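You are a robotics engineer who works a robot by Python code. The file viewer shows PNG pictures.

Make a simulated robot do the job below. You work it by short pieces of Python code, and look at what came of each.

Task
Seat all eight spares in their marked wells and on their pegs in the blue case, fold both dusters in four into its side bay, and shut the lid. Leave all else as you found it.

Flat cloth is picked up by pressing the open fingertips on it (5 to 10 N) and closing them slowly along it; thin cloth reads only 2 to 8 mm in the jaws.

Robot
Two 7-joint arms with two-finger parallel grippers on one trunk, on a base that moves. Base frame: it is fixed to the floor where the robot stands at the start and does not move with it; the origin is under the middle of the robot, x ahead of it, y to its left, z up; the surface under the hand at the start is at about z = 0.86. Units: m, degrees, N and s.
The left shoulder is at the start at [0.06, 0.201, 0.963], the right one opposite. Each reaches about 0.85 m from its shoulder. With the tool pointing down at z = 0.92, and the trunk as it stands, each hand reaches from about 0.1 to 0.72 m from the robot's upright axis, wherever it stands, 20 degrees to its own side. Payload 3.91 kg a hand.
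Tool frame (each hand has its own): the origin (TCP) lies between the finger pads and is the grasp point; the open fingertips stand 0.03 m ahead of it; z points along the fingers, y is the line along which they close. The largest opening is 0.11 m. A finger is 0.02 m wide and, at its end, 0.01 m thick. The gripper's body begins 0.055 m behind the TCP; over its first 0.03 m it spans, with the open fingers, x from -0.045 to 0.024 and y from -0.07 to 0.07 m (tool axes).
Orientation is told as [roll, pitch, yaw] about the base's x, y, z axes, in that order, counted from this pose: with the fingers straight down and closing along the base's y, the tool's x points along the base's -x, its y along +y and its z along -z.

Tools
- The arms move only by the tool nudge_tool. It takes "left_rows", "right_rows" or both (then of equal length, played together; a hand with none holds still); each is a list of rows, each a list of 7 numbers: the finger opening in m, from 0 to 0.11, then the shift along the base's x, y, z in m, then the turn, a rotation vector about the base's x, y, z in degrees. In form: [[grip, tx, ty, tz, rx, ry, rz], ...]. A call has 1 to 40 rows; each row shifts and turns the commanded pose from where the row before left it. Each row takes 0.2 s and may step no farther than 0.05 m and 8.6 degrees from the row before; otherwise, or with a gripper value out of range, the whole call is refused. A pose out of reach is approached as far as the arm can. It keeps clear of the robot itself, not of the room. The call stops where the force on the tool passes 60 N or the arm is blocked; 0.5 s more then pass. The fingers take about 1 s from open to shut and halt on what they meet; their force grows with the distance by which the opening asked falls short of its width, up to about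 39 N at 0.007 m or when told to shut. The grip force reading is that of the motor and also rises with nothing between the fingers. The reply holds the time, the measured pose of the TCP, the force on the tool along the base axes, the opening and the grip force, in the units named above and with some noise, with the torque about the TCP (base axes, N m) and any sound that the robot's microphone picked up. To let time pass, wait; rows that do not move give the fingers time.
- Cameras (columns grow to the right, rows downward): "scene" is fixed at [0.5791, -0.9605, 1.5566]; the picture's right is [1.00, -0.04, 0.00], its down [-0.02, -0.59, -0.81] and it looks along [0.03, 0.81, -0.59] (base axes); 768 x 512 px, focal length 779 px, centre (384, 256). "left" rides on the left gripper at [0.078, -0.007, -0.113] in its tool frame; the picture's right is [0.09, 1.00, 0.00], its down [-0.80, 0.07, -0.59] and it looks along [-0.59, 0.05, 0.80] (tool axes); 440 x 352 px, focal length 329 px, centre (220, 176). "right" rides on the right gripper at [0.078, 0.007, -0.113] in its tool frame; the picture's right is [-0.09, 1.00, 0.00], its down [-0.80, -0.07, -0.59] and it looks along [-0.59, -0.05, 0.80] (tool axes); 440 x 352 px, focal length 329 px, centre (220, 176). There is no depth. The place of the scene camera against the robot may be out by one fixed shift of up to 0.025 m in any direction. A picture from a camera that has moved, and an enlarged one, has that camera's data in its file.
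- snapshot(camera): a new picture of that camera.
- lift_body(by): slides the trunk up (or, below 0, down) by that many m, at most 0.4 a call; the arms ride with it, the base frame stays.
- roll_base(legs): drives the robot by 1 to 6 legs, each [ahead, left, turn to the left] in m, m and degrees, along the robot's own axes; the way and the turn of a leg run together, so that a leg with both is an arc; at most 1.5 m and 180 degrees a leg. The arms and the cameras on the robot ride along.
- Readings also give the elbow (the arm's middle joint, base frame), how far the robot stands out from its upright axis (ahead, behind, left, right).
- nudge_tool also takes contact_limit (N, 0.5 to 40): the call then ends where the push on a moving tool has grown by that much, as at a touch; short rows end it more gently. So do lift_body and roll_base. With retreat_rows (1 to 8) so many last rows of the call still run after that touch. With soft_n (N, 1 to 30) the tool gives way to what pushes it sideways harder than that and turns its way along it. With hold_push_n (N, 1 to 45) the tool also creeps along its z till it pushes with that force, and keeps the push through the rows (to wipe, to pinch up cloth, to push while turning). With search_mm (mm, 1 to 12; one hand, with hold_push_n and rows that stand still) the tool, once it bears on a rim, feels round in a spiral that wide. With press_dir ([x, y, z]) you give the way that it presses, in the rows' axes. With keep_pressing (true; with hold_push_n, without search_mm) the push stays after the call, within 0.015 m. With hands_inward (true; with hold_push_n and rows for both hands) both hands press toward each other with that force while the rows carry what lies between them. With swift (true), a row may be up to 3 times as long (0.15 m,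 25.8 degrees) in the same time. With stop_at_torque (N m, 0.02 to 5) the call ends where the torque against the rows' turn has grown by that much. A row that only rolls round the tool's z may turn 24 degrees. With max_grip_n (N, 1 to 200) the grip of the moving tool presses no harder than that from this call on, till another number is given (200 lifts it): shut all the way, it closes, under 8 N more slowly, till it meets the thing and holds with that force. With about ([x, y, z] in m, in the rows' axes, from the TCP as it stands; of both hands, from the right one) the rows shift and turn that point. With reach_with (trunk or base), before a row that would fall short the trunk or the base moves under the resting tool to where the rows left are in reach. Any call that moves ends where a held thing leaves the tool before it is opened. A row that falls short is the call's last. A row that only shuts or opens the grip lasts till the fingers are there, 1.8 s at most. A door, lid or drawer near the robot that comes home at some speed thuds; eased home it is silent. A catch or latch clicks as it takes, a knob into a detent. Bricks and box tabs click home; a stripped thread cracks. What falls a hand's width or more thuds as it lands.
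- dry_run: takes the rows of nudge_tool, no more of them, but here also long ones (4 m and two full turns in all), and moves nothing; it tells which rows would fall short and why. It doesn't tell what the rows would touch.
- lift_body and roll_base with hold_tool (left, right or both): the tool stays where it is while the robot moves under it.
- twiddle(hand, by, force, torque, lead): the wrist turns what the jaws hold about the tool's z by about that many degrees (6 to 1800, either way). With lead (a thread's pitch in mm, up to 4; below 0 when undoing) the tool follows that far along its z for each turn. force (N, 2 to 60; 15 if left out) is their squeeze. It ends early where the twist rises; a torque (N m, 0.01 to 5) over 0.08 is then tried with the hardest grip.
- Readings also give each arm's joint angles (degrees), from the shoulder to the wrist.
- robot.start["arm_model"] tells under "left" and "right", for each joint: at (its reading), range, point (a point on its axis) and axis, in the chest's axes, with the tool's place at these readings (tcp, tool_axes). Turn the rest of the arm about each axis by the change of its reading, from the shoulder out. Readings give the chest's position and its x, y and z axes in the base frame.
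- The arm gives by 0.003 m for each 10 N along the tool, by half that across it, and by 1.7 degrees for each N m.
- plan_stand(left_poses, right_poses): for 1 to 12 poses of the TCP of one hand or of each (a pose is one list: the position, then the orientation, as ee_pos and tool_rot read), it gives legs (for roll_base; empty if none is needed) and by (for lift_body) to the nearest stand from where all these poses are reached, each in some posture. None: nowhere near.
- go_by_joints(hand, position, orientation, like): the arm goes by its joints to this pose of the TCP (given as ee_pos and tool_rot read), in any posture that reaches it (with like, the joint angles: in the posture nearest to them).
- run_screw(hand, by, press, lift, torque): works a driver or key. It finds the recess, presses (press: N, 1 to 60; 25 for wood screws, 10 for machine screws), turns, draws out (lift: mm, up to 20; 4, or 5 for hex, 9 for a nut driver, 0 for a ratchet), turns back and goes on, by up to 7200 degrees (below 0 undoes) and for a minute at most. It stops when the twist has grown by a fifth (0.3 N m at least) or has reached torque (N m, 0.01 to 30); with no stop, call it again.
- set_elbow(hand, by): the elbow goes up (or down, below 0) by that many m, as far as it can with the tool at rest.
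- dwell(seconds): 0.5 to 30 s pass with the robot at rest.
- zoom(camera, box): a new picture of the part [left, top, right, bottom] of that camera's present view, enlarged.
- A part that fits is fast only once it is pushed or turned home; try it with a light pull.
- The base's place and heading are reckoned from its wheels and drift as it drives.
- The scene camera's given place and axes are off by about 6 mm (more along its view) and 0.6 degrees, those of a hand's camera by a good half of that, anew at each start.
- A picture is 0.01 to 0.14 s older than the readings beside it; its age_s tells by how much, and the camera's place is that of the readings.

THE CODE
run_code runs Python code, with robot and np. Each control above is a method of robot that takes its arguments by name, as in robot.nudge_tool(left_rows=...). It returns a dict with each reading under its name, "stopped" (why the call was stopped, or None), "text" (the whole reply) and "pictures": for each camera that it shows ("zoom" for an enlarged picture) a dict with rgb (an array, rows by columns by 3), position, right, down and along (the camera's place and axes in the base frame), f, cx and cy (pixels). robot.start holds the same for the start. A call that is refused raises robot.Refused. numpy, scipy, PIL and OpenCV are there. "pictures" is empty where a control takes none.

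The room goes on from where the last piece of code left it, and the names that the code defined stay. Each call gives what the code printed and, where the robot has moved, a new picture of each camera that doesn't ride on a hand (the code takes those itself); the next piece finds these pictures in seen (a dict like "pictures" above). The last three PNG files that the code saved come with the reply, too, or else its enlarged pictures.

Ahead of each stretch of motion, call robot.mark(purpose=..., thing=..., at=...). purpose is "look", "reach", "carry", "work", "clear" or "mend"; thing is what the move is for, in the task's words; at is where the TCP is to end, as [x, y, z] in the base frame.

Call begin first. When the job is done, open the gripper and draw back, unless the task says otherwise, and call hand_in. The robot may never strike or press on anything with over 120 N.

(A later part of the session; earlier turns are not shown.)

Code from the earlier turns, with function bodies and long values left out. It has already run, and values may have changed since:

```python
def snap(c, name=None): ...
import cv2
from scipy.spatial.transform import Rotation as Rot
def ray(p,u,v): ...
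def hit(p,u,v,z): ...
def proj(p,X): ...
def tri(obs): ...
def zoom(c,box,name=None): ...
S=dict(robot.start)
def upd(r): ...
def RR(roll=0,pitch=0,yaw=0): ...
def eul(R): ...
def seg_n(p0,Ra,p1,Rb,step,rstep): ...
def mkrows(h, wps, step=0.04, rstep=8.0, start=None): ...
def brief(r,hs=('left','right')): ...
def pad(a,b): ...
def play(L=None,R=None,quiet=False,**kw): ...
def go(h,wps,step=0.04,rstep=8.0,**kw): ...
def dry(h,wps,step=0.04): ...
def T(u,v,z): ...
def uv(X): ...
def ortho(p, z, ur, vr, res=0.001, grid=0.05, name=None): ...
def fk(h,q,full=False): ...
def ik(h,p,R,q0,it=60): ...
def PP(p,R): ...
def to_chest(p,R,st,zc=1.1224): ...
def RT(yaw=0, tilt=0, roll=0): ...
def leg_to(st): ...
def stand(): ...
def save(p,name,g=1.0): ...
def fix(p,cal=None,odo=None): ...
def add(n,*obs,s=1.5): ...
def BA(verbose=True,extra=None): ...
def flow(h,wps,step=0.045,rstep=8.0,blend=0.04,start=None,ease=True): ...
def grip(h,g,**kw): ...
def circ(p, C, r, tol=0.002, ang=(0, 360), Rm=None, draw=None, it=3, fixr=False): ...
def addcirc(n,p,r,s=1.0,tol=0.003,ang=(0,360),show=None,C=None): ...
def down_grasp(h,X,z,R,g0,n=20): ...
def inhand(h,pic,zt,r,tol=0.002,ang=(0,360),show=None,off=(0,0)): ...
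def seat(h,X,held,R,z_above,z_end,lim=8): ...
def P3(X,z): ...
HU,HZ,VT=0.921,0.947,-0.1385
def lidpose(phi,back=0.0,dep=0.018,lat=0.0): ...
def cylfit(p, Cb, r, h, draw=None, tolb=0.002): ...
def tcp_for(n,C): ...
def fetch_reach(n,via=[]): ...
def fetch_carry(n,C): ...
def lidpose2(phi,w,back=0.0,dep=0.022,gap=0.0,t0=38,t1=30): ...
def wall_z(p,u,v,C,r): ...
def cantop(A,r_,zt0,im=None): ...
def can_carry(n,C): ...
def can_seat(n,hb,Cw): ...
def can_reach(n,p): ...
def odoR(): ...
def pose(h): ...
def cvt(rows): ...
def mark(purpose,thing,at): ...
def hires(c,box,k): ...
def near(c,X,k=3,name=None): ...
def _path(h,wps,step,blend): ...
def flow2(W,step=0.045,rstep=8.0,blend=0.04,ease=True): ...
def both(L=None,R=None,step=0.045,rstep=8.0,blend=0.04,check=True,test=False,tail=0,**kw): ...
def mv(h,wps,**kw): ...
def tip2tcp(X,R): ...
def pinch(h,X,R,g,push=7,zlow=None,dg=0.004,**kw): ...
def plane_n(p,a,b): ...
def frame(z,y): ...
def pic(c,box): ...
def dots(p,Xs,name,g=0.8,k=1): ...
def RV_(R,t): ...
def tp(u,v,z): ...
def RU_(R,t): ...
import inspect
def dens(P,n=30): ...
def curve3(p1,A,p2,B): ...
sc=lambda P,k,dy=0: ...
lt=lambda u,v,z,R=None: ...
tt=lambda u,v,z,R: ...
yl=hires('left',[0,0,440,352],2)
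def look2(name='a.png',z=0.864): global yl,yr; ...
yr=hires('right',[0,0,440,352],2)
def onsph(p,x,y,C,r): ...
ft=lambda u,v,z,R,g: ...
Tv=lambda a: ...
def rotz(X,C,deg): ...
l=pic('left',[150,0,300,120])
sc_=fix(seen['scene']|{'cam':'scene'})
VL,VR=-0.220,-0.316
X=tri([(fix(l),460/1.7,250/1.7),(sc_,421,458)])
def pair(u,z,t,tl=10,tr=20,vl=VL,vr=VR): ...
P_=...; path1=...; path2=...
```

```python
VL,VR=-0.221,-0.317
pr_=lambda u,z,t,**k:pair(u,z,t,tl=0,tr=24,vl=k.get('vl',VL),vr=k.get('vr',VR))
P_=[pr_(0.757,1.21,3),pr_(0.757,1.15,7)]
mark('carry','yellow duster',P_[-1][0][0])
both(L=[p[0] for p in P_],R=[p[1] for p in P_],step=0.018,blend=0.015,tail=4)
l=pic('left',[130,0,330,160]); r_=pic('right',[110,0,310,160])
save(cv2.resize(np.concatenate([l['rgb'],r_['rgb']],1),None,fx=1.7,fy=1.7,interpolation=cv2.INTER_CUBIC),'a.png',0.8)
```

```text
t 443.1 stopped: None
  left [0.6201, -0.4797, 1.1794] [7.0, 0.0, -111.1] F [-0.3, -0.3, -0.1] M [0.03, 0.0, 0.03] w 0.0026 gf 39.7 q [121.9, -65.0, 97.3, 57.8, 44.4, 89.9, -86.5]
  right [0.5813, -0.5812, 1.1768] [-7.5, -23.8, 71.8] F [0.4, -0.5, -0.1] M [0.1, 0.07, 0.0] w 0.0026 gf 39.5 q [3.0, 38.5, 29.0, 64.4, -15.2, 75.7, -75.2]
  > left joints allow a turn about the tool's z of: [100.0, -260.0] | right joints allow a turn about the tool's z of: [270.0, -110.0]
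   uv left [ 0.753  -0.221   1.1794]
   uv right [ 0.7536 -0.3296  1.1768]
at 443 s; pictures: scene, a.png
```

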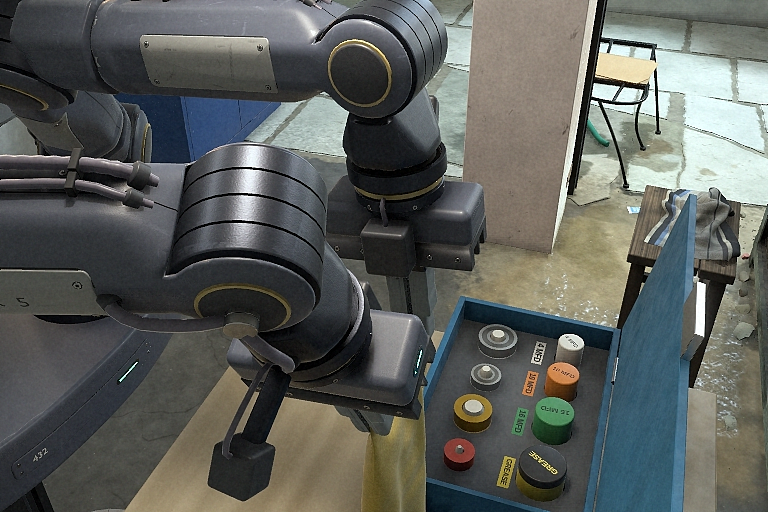

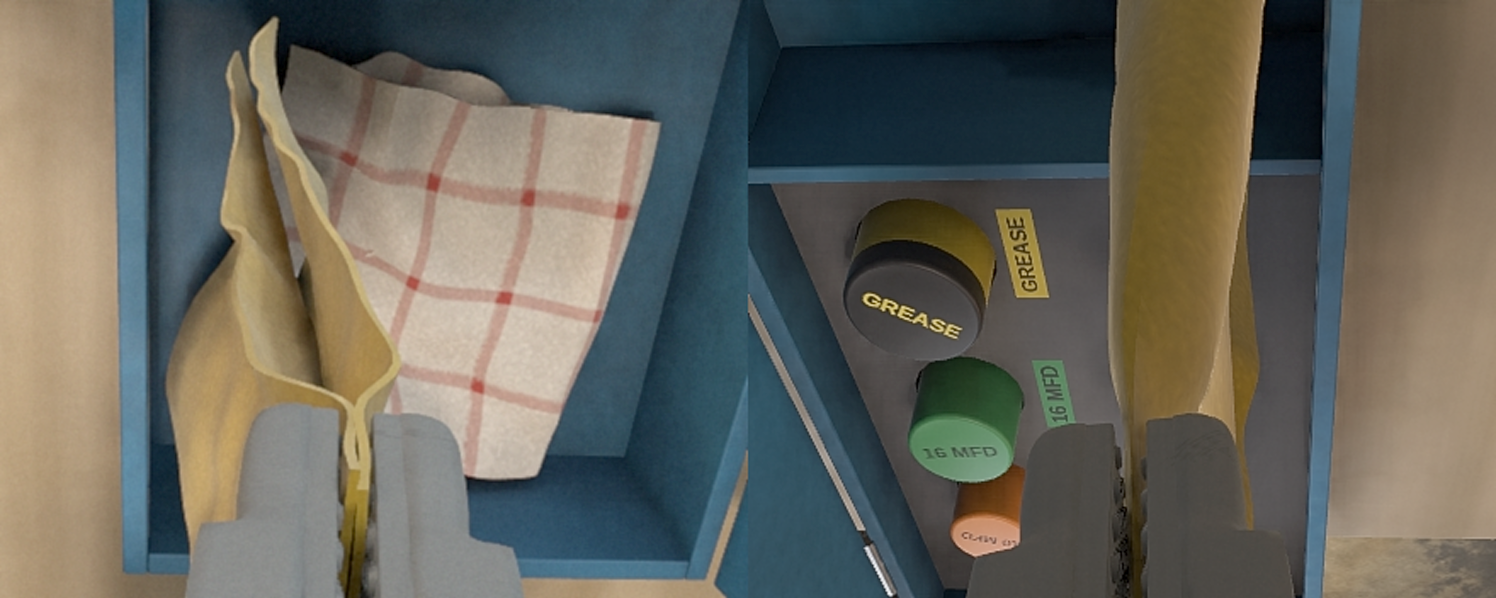

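```python
P_=[pr_(0.757,1.127,9),pr_(0.80,1.112,17),pr_(0.85,1.07,28),pr_(0.897,1.005,34)]
mark('work','yellow duster',P_[-1][0][0])
both(L=[p[0] for p in P_],R=[p[1] for p in P_],step=0.02,blend=0.015,tail=2)
look2('a.png')
i1=ortho(fix(yl),0.89,(0.72,0.93),(-0.37,-0.18),0.0004,0.02); i2=ortho(fix(yr),0.89,(0.72,0.93),(-0.37,-0.18),0.0004,0.02)
save(np.concatenate([i1,i2],1),'b.png',0.8)
```

```text
t 446.1 stopped: None
  left [0.7386, -0.5252, 1.0299] [33.8, 0.1, -111.3] F [-0.1, 0.2, -0.2] M [-0.03, 0.04, -0.03] w 0.0026 gf 38.9 q [128.9, -78.7, 106.1, 66.0, 54.5, 42.9, -93.1]
  right [0.7004, -0.6267, 1.028] [-36.5, -19.6, 82.9] F [0.3, -0.6, -0.2] M [0.09, 0.06, 0.06] w 0.0026 gf 38.9 q [8.2, 55.9, 26.9, 66.7, -25.0, 32.9, -88.7]
  > left joints allow a turn about the tool's z of: [80.0, -270.0] | right joints allow a turn about the tool's z of: [310.0, -100.0]
   uv left [ 0.8799 -0.2204  1.0299]
   uv right [ 0.8811 -0.3288  1.028 ]
at 446 s; pictures: scene, a.png, b.png
```

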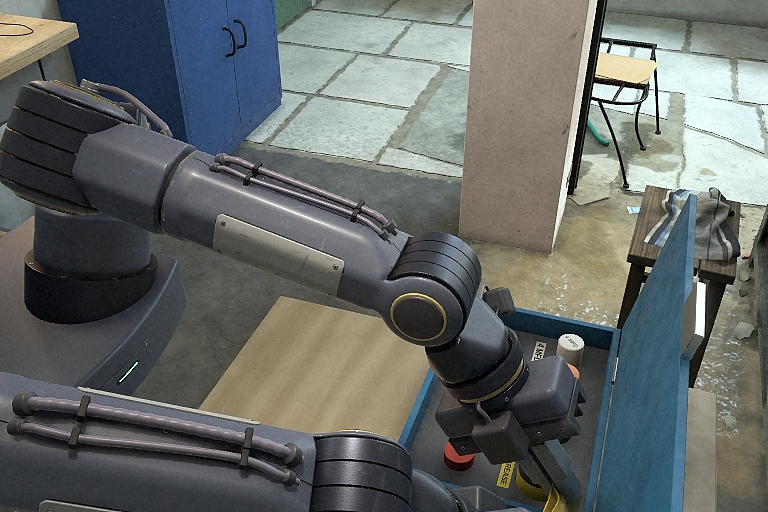

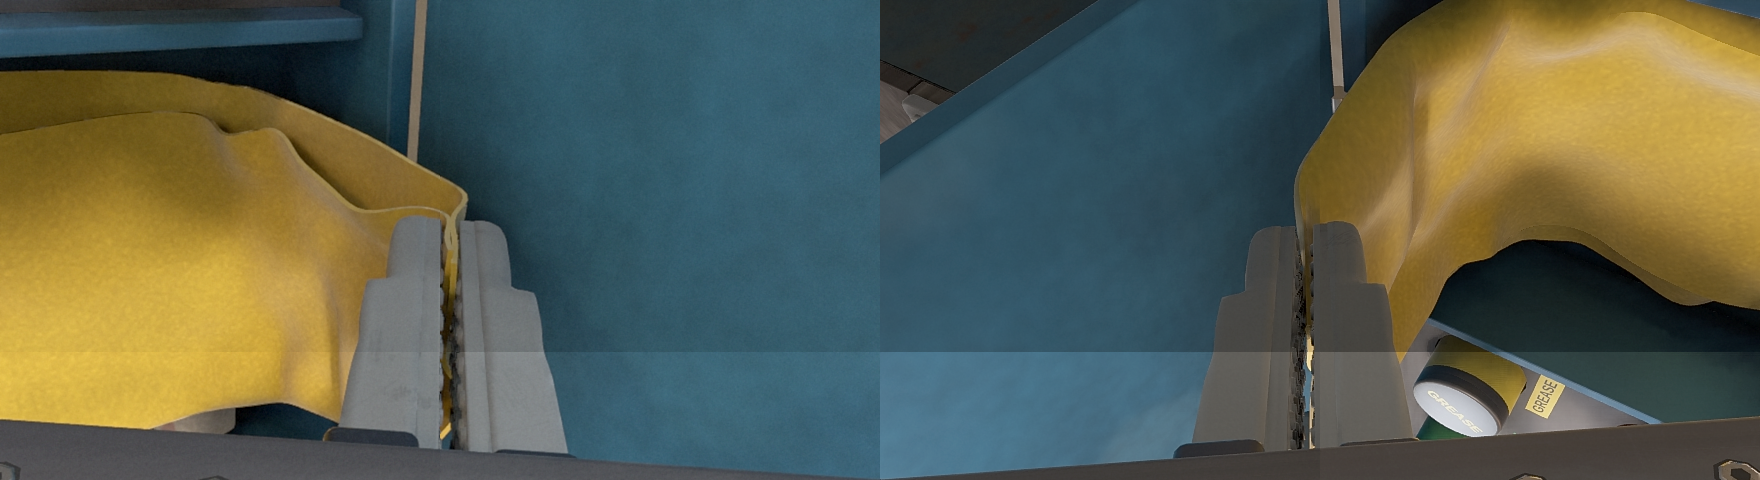

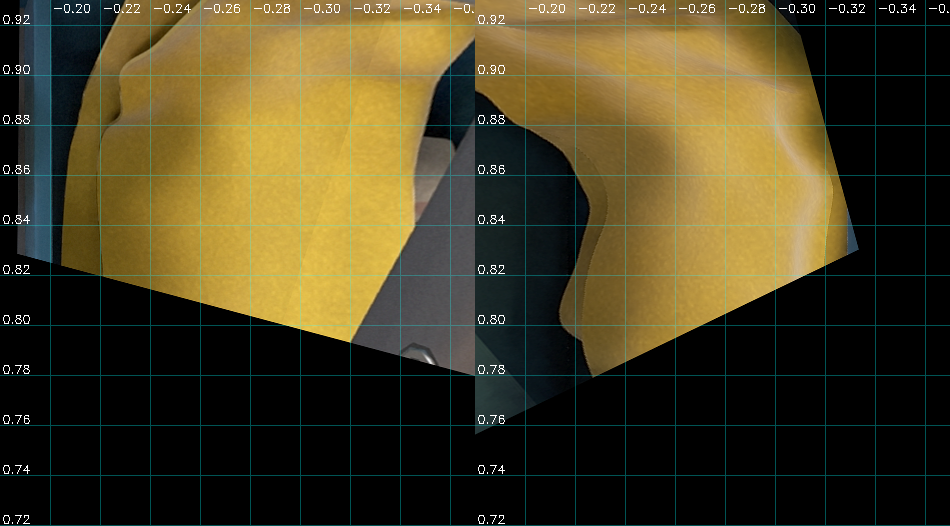

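```python
P_=[pr_(0.865,1.0,28),pr_(0.83,0.982,18)]
mark('work','yellow duster',pr_(0.79,0.91,18)[0][0])
both(L=[p[0] for p in P_],R=[p[1] for p in P_],step=0.02,blend=0.015,tail=1)
look2('a.png')
i1=ortho(fix(yl),0.89,(0.72,0.93),(-0.37,-0.18),0.0004,0.02); i2=ortho(fix(yr),0.89,(0.72,0.93),(-0.37,-0.18),0.0004,0.02)
save(np.concatenate([i1,i2],1),'b.png',0.8)
```

```text
t 448.1 stopped: None
  left [0.6834, -0.505, 1.0109] [18.6, -0.1, -111.3] F [-0.1, 0.0, -0.1] M [-0.03, -0.04, 0.0] w 0.0026 gf 39.0 q [127.4, -76.5, 108.2, 68.5, 50.9, 56.5, -91.9]
  right [0.6453, -0.6063, 1.0081] [-20.1, -22.8, 76.6] F [0.1, -0.5, -0.2] M [0.06, -0.03, 0.04] w 0.0026 gf 39.2 q [8.2, 53.2, 25.4, 70.9, -21.6, 44.9, -83.5]
  > left joints allow a turn about the tool's z of: [80.0, -270.0] | right joints allow a turn about the tool's z of: [300.0, -110.0]
   uv left [ 0.8211 -0.2216  1.0109]
   uv right [ 0.8224 -0.3298  1.0081]
at 448 s; pictures: scene, a.png, b.png
```

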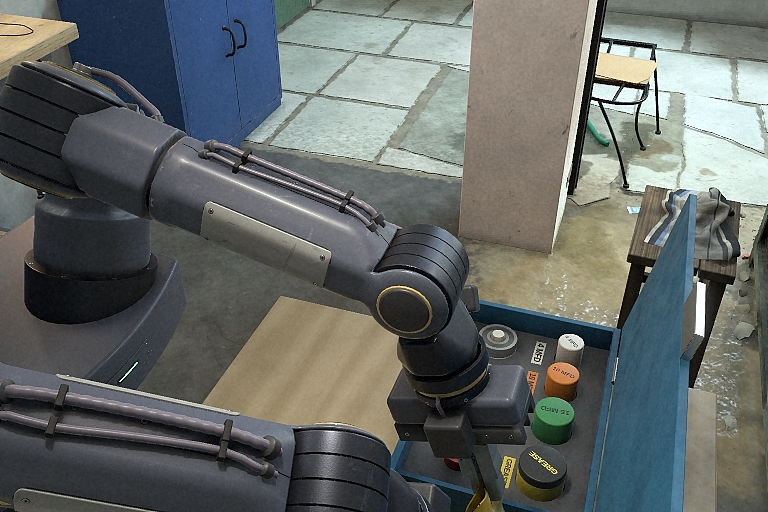

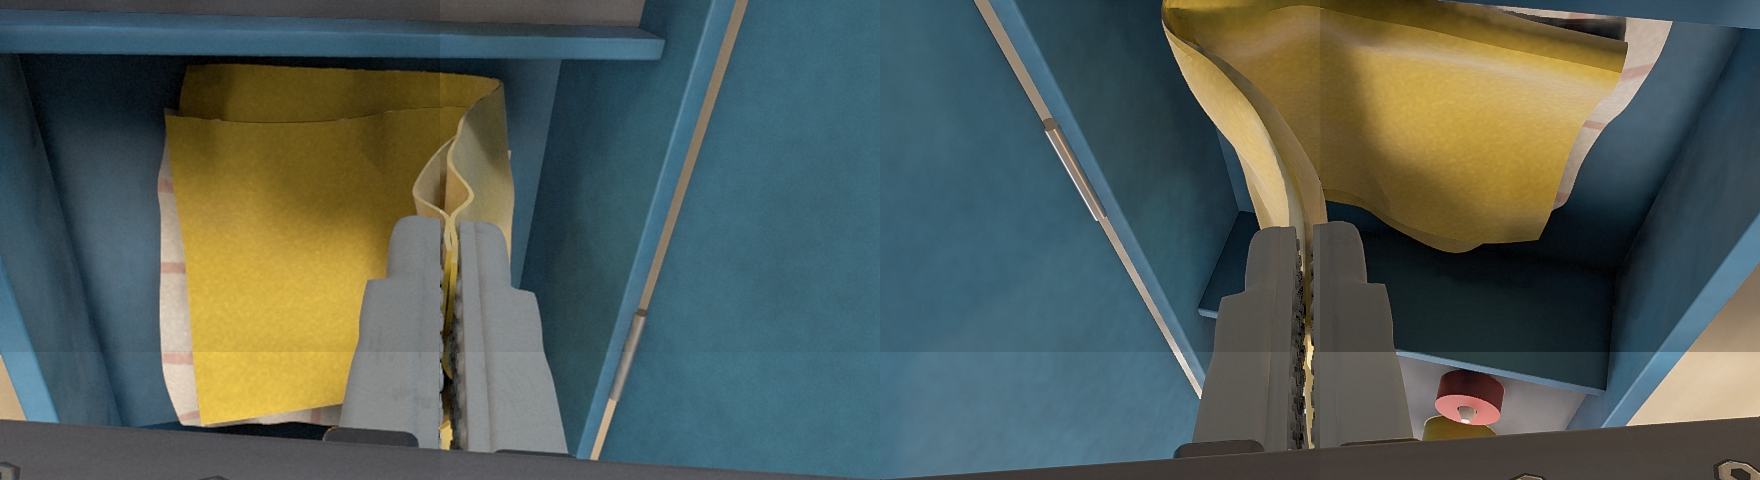

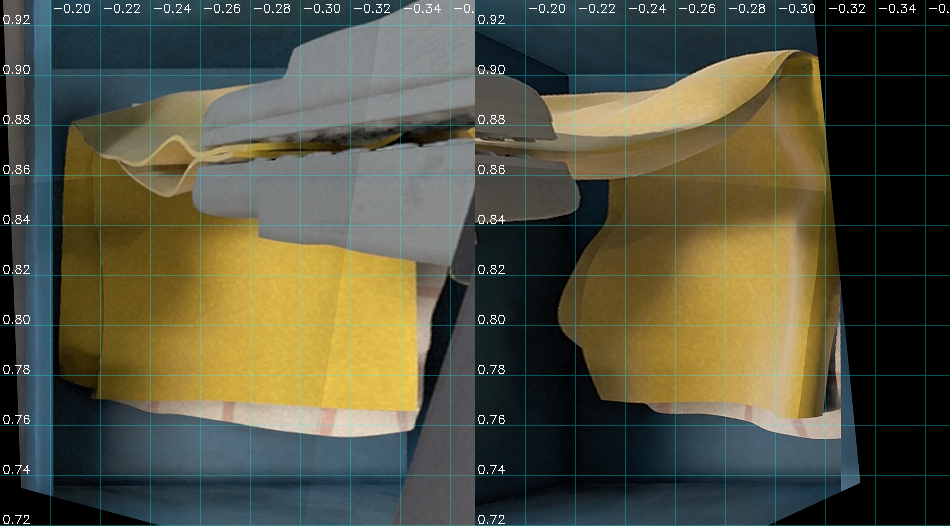

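```python
WL=[tt(0.807,VL,0.952,RV_(RT(-90,0),19)),tt(0.792,VL,0.906,RV_(RT(-90,0),20))]
WR=[tt(0.803,VR,0.957,RV_(RT(90,24),19)),tt(0.787,VR,0.915,RV_(RT(90,24),20))]
both(L=WL,R=WR,step=0.015,blend=0.015,tail=1)
look2('a.png')
i1=ortho(fix(yl),0.90,(0.72,0.93),(-0.37,-0.18),0.0004,0.02); i2=ortho(fix(yr),0.90,(0.72,0.93),(-0.37,-0.18),0.0004,0.02)
save(np.concatenate([i1,i2],1),'b.png',0.8)
```

```text
t 450.1 stopped: None
  left [0.647, -0.4899, 0.9343] [19.8, -0.1, -111.4] F [-0.2, 0.1, 0.0] M [-0.03, -0.04, -0.01] w 0.0026 gf 39.0 q [124.0, -79.5, 114.8, 81.8, 56.9, 42.2, -97.8]
  right [0.6036, -0.5895, 0.9406] [-21.4, -22.6, 77.5] F [0.1, -0.5, -0.1] M [0.05, -0.02, 0.03] w 0.0026 gf 38.9 q [11.9, 53.4, 23.1, 85.4, -24.2, 29.6, -83.3]
  > left joints allow a turn about the tool's z of: [80.0, -270.0] | right joints allow a turn about the tool's z of: [300.0, -110.0]
   uv left [ 0.7817 -0.2207  0.9343]
   uv right [ 0.7774 -0.3293  0.9406]
at 450 s; pictures: scene, a.png, b.png
```

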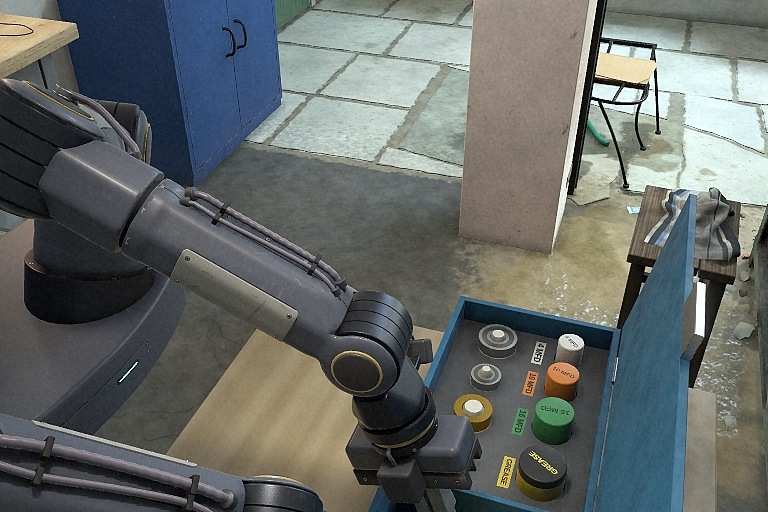

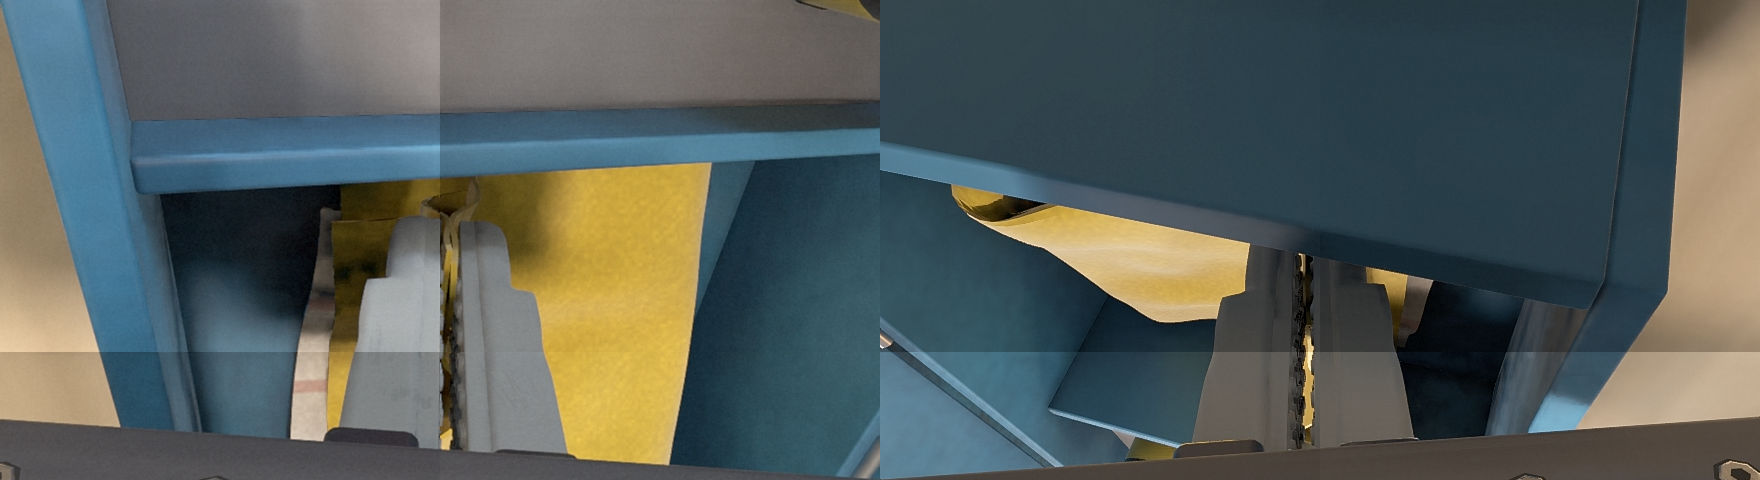

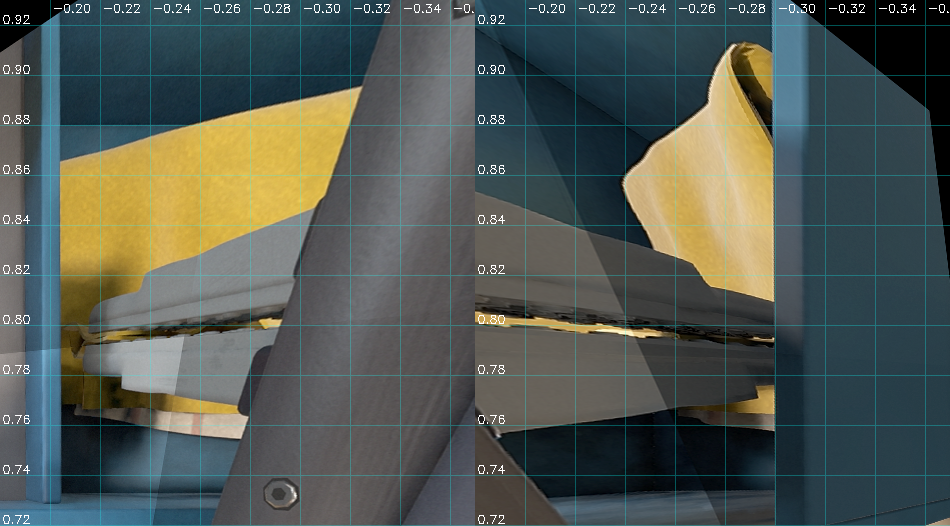

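```python
mark('clear','yellow duster',T(0.755,-0.32,1.08))
pl,Rl=pose('left');pr,Rr=pose('right')
WL=[(pl-0.055*Rl[:,2],Rl,0.013,0.02),(T(0.72,-0.17,1.09),RV_(RT(-90,0),15),0.02),(T(0.62,-0.07,1.20),RV_(RT(-90,0),10),0.04)]
WR=[(pr-0.055*Rr[:,2],Rr,0.013,0.02),(T(0.745,-0.36,1.06),RV_(RT(70,14),10),0.04),(T(0.765,-0.32,1.09),RT(20),0.11)]
both(L=WL,R=WR,test=True)
play(L=[[0.013,0,0,0,0,0,0]],R=[[0.013,0,0,0,0,0,0]])
both(L=WL,R=WR,blend=0.03,tail=1)
a=hires('right',[0,0,440,352],2); save(a,'a.png',0.8)
ortho(fix(a),0.90,(0.70,0.94),(-0.40,-0.16),0.0003,0.02,'b.png');
```

```text
14 every row is in reach
t 450.9 stopped: None
  left [0.6475, -0.4892, 0.9344] [19.8, 0.0, -111.4] F [-0.1, 0.1, 0.0] M [-0.02, 0.01, -0.01] w 0.0126 gf 0.0 q [124.1, -79.4, 114.7, 81.8, 56.8, 42.3, -97.8]
  right [0.6033, -0.5887, 0.9408] [-21.4, -22.7, 77.5] F [0.1, -0.5, -0.1] M [0.06, 0.01, 0.04] w 0.0126 gf 0.1 q [11.8, 53.3, 23.1, 85.5, -24.2, 29.5, -83.2]
  > left joints allow a turn about the tool's z of: [80.0, -270.0] | right joints allow a turn about the tool's z of: [300.0, -110.0]
t 454.7 stopped: None
  left [0.5505, -0.2912, 1.1994] [10.1, 0.2, -111.3] F [-0.3, -0.1, -0.2] M [0.01, -0.04, 0.0] w 0.0396 gf 0.0 q [94.7, -46.8, 77.8, 99.0, 28.9, 75.8, -104.1]
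  right [0.5955, -0.5762, 1.0899] [-0.1, 0.4, -1.2] F [0.0, -0.4, -0.1] M [0.06, 0.0, 0.0] w 0.1097 gf 0.0 q [-19.7, 48.9, -1.8, 60.4, -18.2, 78.1, -2.3]
  > left joints allow a turn about the tool's z of: [100.0, -300.0] | right joints allow a turn about the tool's z of: [200.0, -180.0]
   uv left [ 0.6197 -0.0706  1.1994]
   uv right [ 0.765  -0.3198  1.0899]
at 455 s; pictures: scene, a.png, b.png
```

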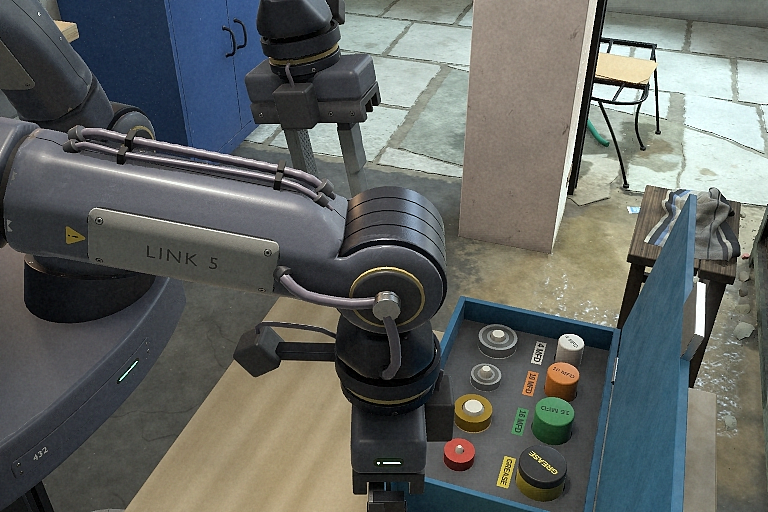

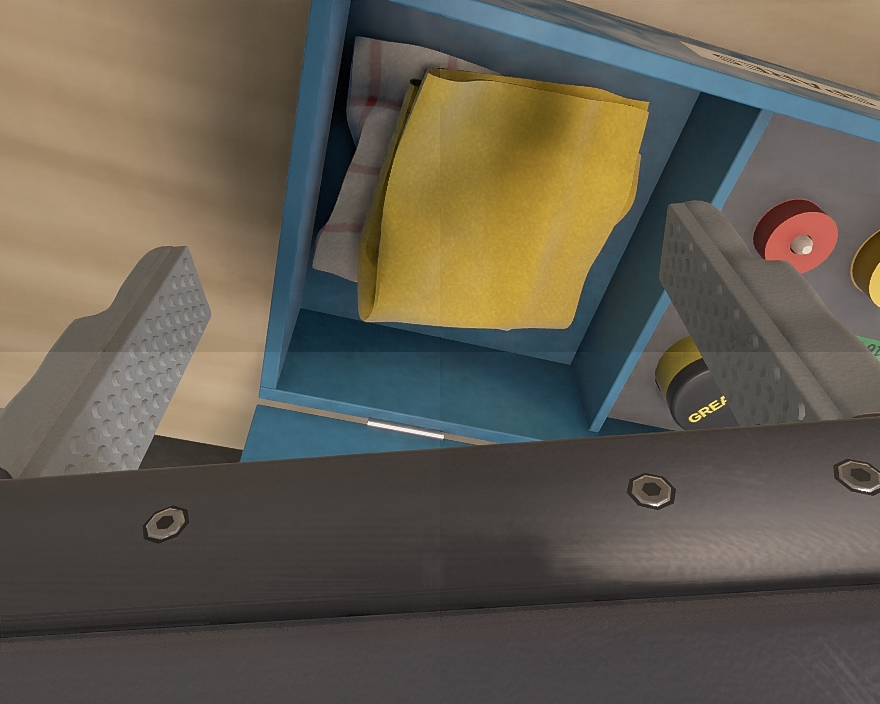

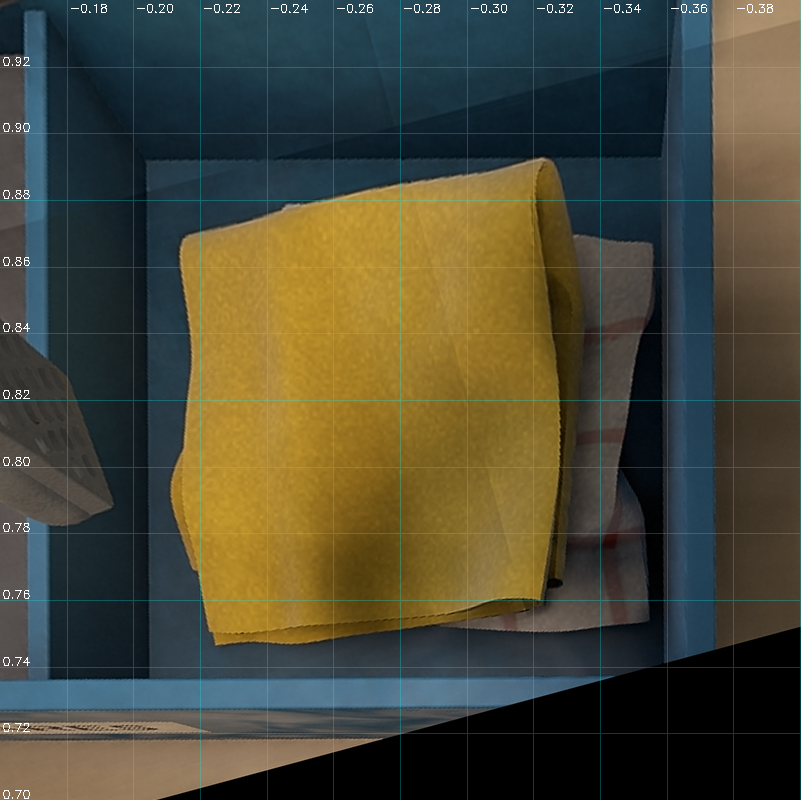

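```python
def lidL(phi,w,back=0.0,dep=0.022,gap=0.0,t1=33):
    P,R,w=lidpose2(phi,w,back,dep,gap,38,t1)
    return P,R@np.diag([-1,-1,1]),w
PRE=lidL(101,0.048,back=0.05,dep=0.028,gap=0.007); CAGE=lidL(101,0.048,dep=0.028,gap=0.007)
DOWN=[lidL(95,0.042,dep=0.028),lidL(85,0.042,dep=0.025),lidL(72,0.042),lidL(60,0.042),lidL(48,0.046),lidL(36,0.052),lidL(24,0.06),lidL(12,0.06),lidL(4,0.06),lidL(0,0.06),lidL(0,0.06,gap=0.006)]
for w_ in [PRE,CAGE]+DOWN: print(uv(w_[0]))
both(L=[PRE,CAGE]+DOWN,test=True)
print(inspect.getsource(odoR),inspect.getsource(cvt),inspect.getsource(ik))
print(np.round(PRE[1].T@RV_(RT(-90),33),2))
```

```text
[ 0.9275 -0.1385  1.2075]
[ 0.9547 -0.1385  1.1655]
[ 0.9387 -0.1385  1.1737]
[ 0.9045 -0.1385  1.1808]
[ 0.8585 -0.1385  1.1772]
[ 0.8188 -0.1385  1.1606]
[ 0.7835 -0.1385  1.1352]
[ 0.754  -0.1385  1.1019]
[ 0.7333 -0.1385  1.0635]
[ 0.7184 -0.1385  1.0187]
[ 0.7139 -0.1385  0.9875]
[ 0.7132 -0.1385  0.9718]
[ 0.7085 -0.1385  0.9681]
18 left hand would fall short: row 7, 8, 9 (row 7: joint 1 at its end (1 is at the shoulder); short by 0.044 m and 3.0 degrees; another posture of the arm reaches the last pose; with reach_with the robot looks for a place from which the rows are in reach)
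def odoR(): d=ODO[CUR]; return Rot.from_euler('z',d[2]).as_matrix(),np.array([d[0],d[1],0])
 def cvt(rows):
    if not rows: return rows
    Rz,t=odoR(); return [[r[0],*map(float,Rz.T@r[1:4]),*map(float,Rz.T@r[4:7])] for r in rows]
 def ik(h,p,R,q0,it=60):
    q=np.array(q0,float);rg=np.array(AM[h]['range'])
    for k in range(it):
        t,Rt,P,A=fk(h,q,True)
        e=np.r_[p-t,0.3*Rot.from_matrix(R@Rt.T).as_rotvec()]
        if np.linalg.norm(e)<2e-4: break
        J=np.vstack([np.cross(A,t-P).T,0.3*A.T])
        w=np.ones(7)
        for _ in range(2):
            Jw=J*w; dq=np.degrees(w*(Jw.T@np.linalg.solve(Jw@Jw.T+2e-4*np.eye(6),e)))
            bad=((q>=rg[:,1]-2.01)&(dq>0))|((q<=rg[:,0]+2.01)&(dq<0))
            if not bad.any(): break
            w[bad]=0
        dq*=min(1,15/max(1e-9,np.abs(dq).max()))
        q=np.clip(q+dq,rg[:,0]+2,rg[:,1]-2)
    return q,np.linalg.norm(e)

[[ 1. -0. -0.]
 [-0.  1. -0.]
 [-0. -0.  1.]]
at 455 s; pictures: scene
```

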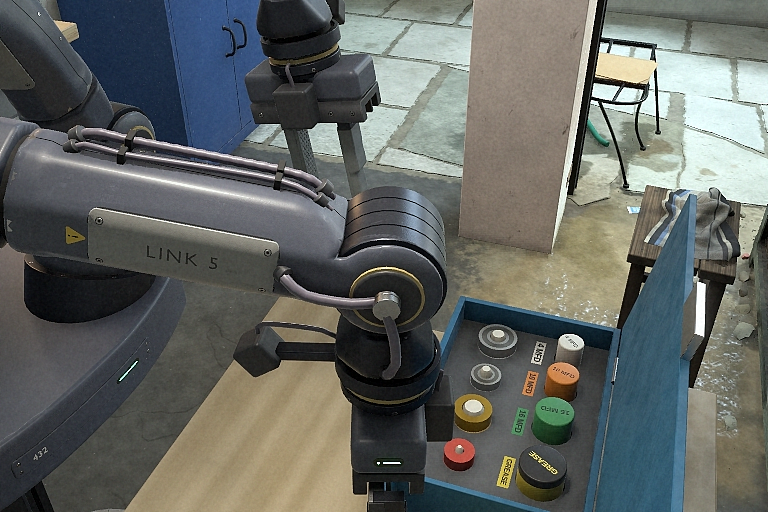

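```python
q_now=np.array(S['left_joint angles'])
Rz,t=odoR()
cp=np.array(S['chest position']); CA=np.array(S['chest axes']).T
def w2c(p,R): return CA.T@(Rz.T@(p-t)-cp), CA.T@Rz.T@R
def c2w(p): return Rz@(CA@p+cp)+t
p0,R0_=fk('left',q_now)[:2]; print(uv(c2w(p0)))
for name,(P,R,_) in dict(PRE=PRE,CAGE=CAGE).items():
    q,e=ik('left',*w2c(P,R),[-15,55,0,40,-10,60,-90]); print(name,np.round(q),e)
MID=(T(0.78,-0.13,1.25),PRE[1])
qm,e=ik('left',*w2c(*MID),[-10,35,0,70,-10,50,-90]); print(np.round(qm),e)
for s_ in np.linspace(0,1,9):
    p_,R_=fk('left',q_now+(qm-q_now)*s_)[:2]; print(uv(c2w(p_)),np.round(uv(Rz@CA@R_[:,2]),2))
```

```text
[ 0.6183 -0.069   1.2002]
PRE [-21.  53. -10.  37. -23.  65. -90.] 9.225811038161473e-06
CAGE [-18.  59. -10.  32. -22.  63. -92.] 1.2144645259391315e-05
[-33.  26. -10.  76. -33.  59. -76.] 6.938902729174815e-05
[ 0.6183 -0.069   1.2002] [ 0.18  0.   -0.98]
[ 0.6078 -0.0543  1.2788] [ 0.37 -0.05 -0.93]
[ 0.603  -0.0259  1.3296] [ 0.48 -0.13 -0.86]
[0.6146 0.0038 1.3506] [ 0.54 -0.2  -0.82]
[0.6441 0.0206 1.346 ] [ 0.54 -0.25 -0.8 ]
[0.6847 0.0148 1.3237] [ 0.51 -0.26 -0.82]
[ 0.7261 -0.0153  1.2936] [ 0.49 -0.21 -0.85]
[ 0.7595 -0.0656  1.2658] [ 0.49 -0.12 -0.86]
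[ 0.7799 -0.13    1.25  ] [ 0.54 -0.   -0.84]
at 455 s; pictures: none, as the robot has not moved
```

```python
mark('clear','blue case',T(0.62,-0.52,1.10))
mv('right',[(T(0.62,-0.52,1.10),RT(60,30),0.11)])
P,R,_=lidL(101,0.048,back=0.09,dep=0.028,gap=0.007)
q,e=ik('left',*w2c(P,R),[-22,48,-10,45,-23,65,-88]); print(np.round(q),e)
for s_ in np.linspace(0.5,1,5):
    p_,R_=fk('left',q_now+(q-q_now)*s_)[:2]; print(uv(c2w(p_)))
Ro=Rz.T@R
R00=RR(0,0,0); eul=Rot.from_matrix(Ro@R00.T).as_euler('xyz',degrees=True); print(eul,np.abs(RR(*eul)-Ro).max())
s=hires('scene',[380,270,720,512],2); save(s,'a.png',0.8)
```

```text
t 456.7 stopped: None
  right [0.3879, -0.7108, 1.0998] [0.1, -30.4, 38.4] F [0.4, -0.6, -0.3] M [0.09, 0.02, 0.06] w 0.1097 gf 0.0 q [28.6, 14.5, 12.0, 98.3, 9.5, 58.4, -89.1]
  > right joints allow a turn about the tool's z of: [270.0, -90.0]
   uv right [ 0.6204 -0.5206  1.0998]
[-23.  49. -10.  39. -24.  68. -90.] 6.38010293819832e-05
[0.7075 0.0729 1.3892]
[0.7721 0.0705 1.3524]
[0.8344 0.0308 1.3056]
[ 0.8817 -0.0409  1.2644]
[ 0.9056 -0.1385  1.241 ]
[  33.        0.     -111.2668] 3.3306690738754696e-16
at 457 s; pictures: scene, a.png
```

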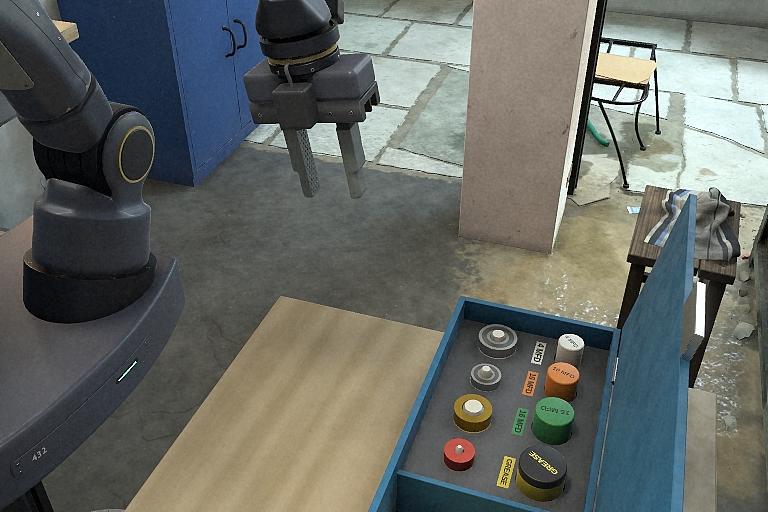

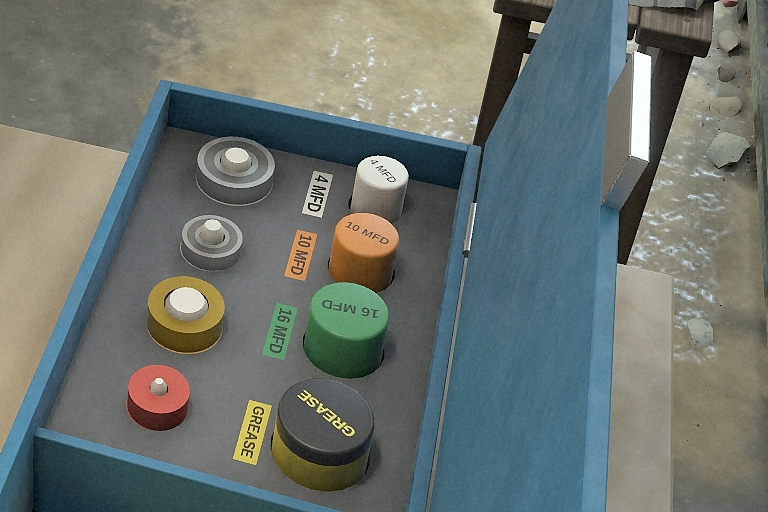

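```python
mark('reach','lid',CAGE[0])
r=robot.go_by_joints(hand='left',position=[float(x) for x in Rz.T@(MID[0]-t)],orientation=[float(x) for x in eul],like=[float(x) for x in qm]); upd(r)
print(r['stopped'],uv(pose('left')[0]),S['left_joint angles'])
both(L=[lidL(101,0.048,back=0.08,dep=0.028,gap=0.007),PRE,CAGE]+DOWN,test=True)
mv('left',[lidL(101,0.048,back=0.08,dep=0.028,gap=0.007),lidL(101,0.048,back=0.04,dep=0.028,gap=0.007)],step=0.035,blend=0.03,tail=1)
def lidpts(phi):
    f=np.radians(phi); e=np.array([-np.cos(f),np.sin(f)]); n=np.array([np.sin(f),np.cos(f)]); o=[]
    for k in (0,0.007):
        for dv in (0.035,-0.035):
            E=np.array([HU,HZ])+0.2265*e+k*n; o.append(T(E[0],VT+dv,E[1]))
    return o
a=hires('left',[0,0,440,352],2); im=a['rgb'].copy()
for X in lidpts(101):
    u_,v_=proj(fix(a),X); cv2.circle(im,(int(u_),int(v_)),3,(255,0,0),-1)
save(im,'a.png',0.9)
```

```text
None [ 0.7797 -0.1304  1.2503] [-43.0, 26.6, -25.9, 76.0, -24.0, 57.0, -59.0]
14 every row is in reach
t 463.7 stopped: None
  left [0.8185, -0.4677, 1.1986] [33.0, 0.1, -111.5] F [0.2, 0.1, -0.3] M [-0.03, 0.04, -0.02] w 0.0476 gf 0.1 q [-23.0, 53.9, -18.9, 36.8, -14.4, 63.0, -71.8]
  > left joints allow a turn about the tool's z of: [100.0, -260.0]
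   uv left [ 0.9335 -0.1378  1.1986]
at 464 s; pictures: scene, a.png
```

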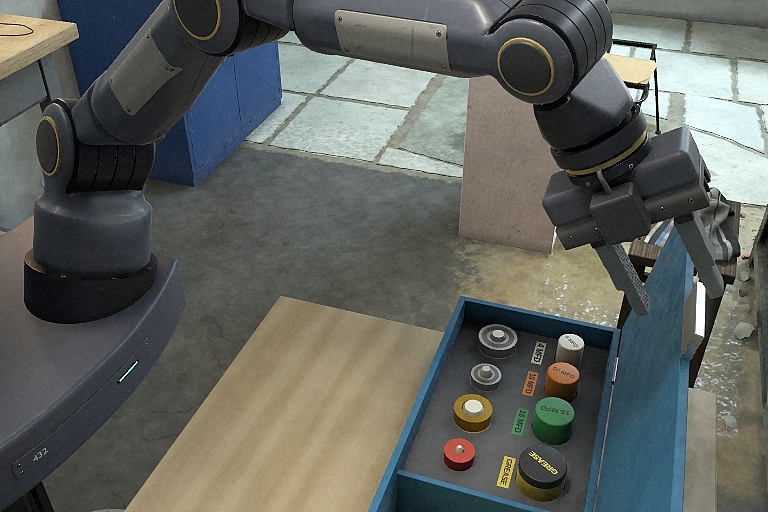

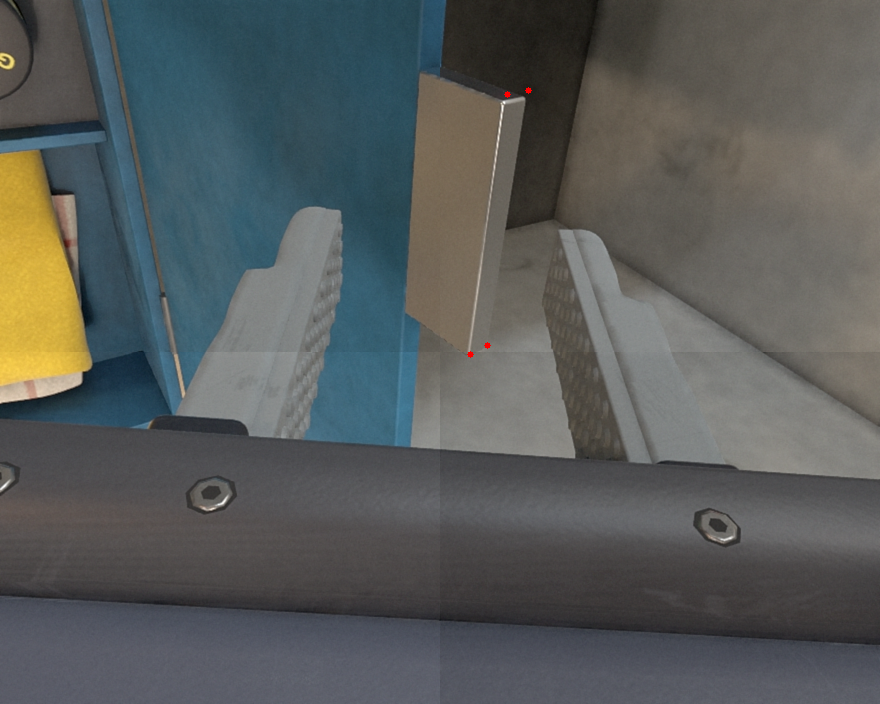

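```python
mv('left',[CAGE],step=0.015,contact_limit=6)
mark('work','lid',DOWN[-2][0])
mv('left',[lidL(98,0.044,dep=0.028)+(0.008,),lidL(93,0.042,dep=0.028)+(0.01,),lidL(85,0.042,dep=0.026)+(0.012,),lidL(72,0.042,dep=0.023)+(0.016,),lidL(60,0.042)+(0.018,)],blend=0.01,tail=1)
a=hires('left',[0,0,440,352],2); im=a['rgb'].copy()
for X in lidpts(60):
    u_,v_=proj(fix(a),X); cv2.circle(im,(int(u_),int(v_)),3,(255,0,0),-1)
save(im,'a.png',0.9)
```

```text
t 465.7 stopped: None
  left [0.8381, -0.4763, 1.1659] [33.0, 0.0, -111.6] F [0.0, 0.2, -0.3] M [-0.05, 0.02, -0.03] w 0.0476 gf 0.1 q [-20.3, 58.9, -18.1, 32.8, -13.8, 61.4, -72.4]
  > left joints allow a turn about the tool's z of: [100.0, -260.0]
   uv left [ 0.9549 -0.1387  1.1659]
t 468.5 stopped: None
  left [0.7111, -0.4263, 1.1607] [34.7, 0.1, -111.0] F [-0.5, 0.1, -0.9] M [-0.03, 0.08, -0.03] w 0.0417 gf 0.6 q [-39.0, 35.4, -28.0, 80.7, -22.7, 41.3, -57.3]
  > left joints allow a turn about the tool's z of: [130.0, -280.0]
   uv left [ 0.8184 -0.1382  1.1607]
at 468 s; pictures: scene, a.png
```

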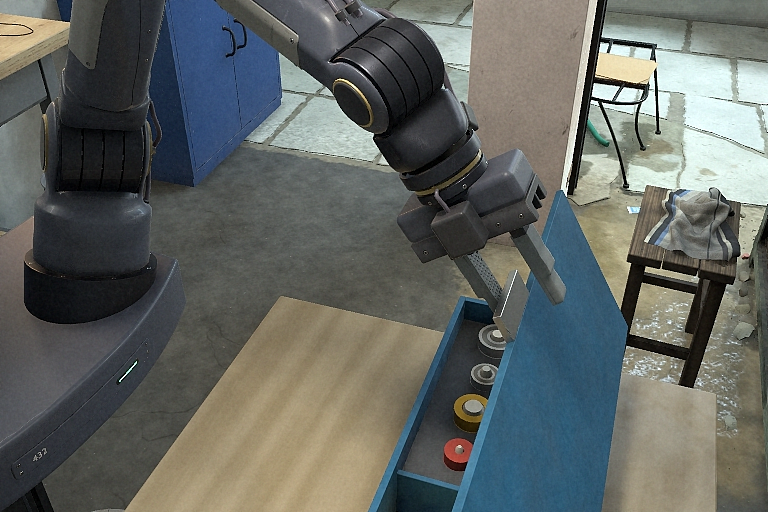

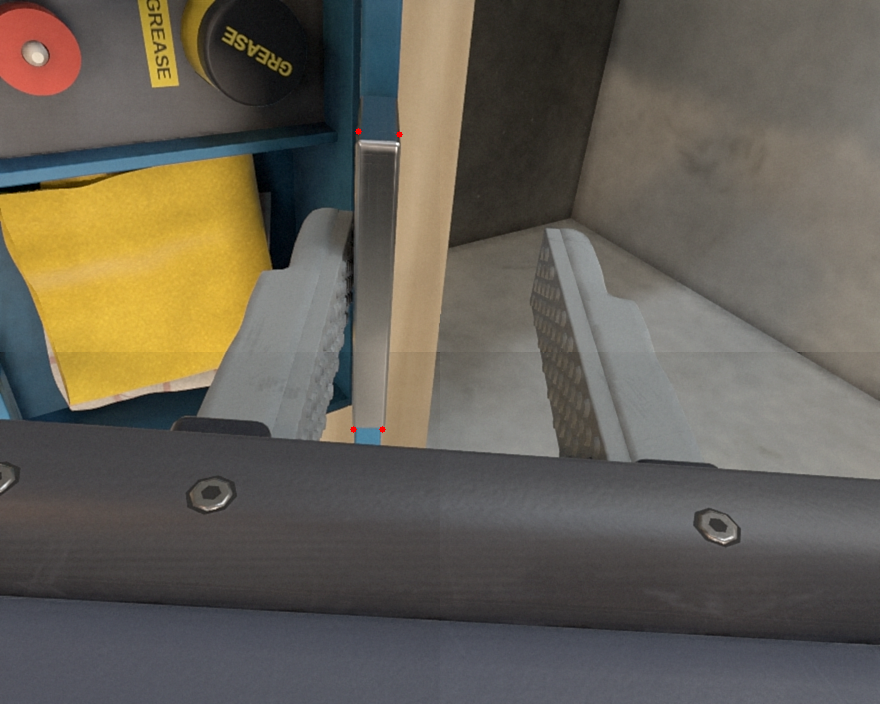

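```python
W=[lidL(48,0.046)+(0.02,),lidL(36,0.052)+(0.02,),lidL(24,0.06)+(0.02,),lidL(12,0.06)+(0.016,),lidL(5,0.06)+(0.009,),lidL(1.5,0.06)+(0.005,),lidL(0,0.06)+(0.003,),lidL(0,0.06,gap=0.006)+(0.003,)]
r=mv('left',W,blend=0.004,tail=2); print(r.get('heard'))
a=hires('left',[0,0,440,352],2); im=a['rgb'].copy()
for X in lidpts(0):
    u_,v_=proj(fix(a),X); cv2.circle(im,(int(u_),int(v_)),3,(255,0,0),-1)
save(im,'a.png',0.9)
```

```text
t 473.1 stopped: None
  left [0.6086, -0.3873, 0.9679] [38.1, 0.0, -111.2] F [0.4, 0.0, -0.2] M [-0.02, 0.05, -0.03] w 0.0602 gf 0.1 q [-59.4, 56.0, -51.9, 117.1, -31.3, -5.9, -26.1]
  > left joints allow a turn about the tool's z of: [210.0, -320.0]
   uv left [ 0.7087 -0.139   0.9679]
None
at 473 s; pictures: scene, a.png
```

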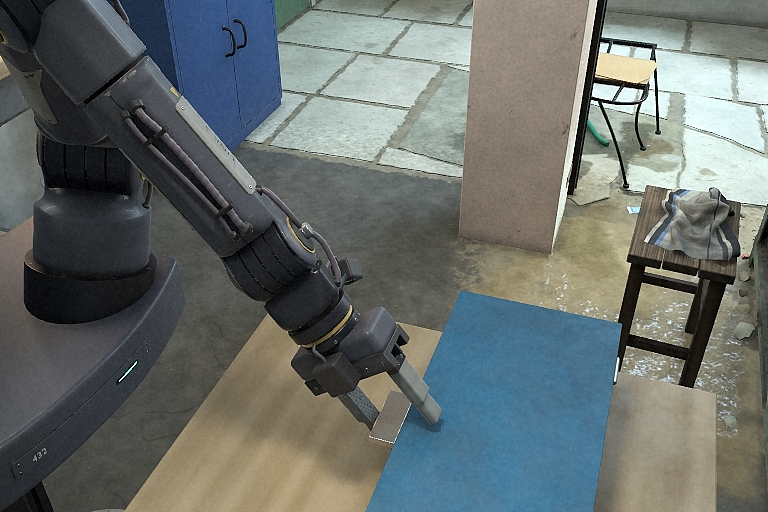

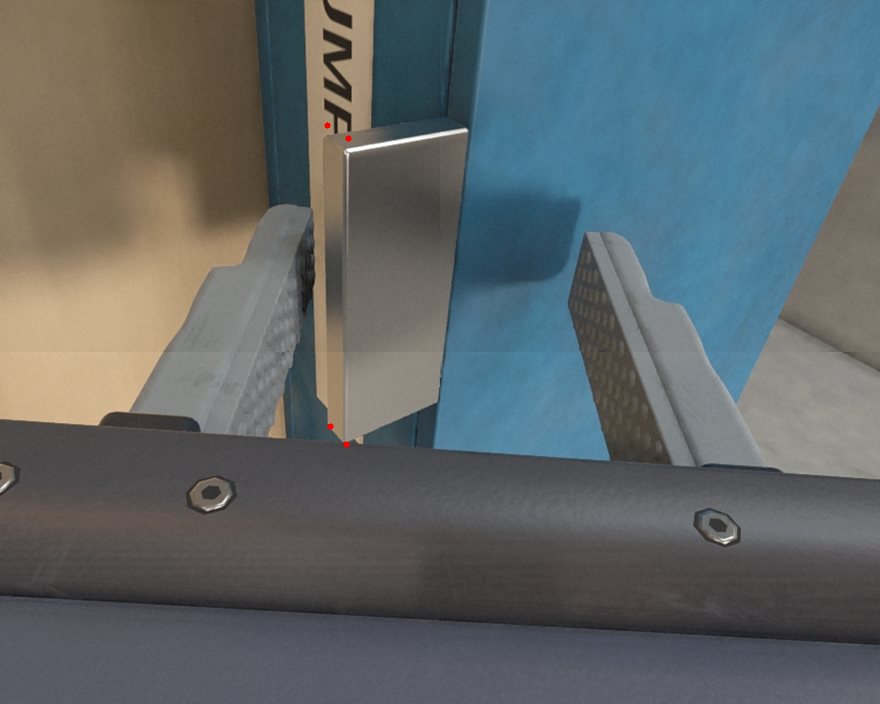

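```python
END=(T(0.60,0.03,1.14),RV_(RT(-90,10),15),0.09)
mark('clear','lid',END[0])
mv('left',[lidL(0,0.06,back=0.055,gap=0.006)+(0.02,),END],blend=0.03,tail=1)
a=hires('right',[0,0,440,352],2); save(a,'a.png',0.7)
b=near('right',T(0.78,-0.368,0.945),3.5); save(cv2.resize(b['rgb'],None,fx=2,fy=2,interpolation=cv2.INTER_CUBIC),'b.png',0.6)
c=hires('left',[0,0,440,352],2); save(c,'c.png',0.8)
```

```text
t 476.2 stopped: None
  left [0.5684, -0.1897, 1.1396] [15.4, -9.9, -113.7] F [-0.1, -0.4, 0.4] M [0.06, 0.01, 0.0] w 0.0901 gf 0.1 q [-42.5, -6.4, -40.6, 115.1, -18.6, 55.1, -78.1]
  > left joints allow a turn about the tool's z of: [140.0, -250.0]
   uv left [0.5996 0.0305 1.1396]
at 476 s; pictures: scene, a.png, b.png, c.png
```

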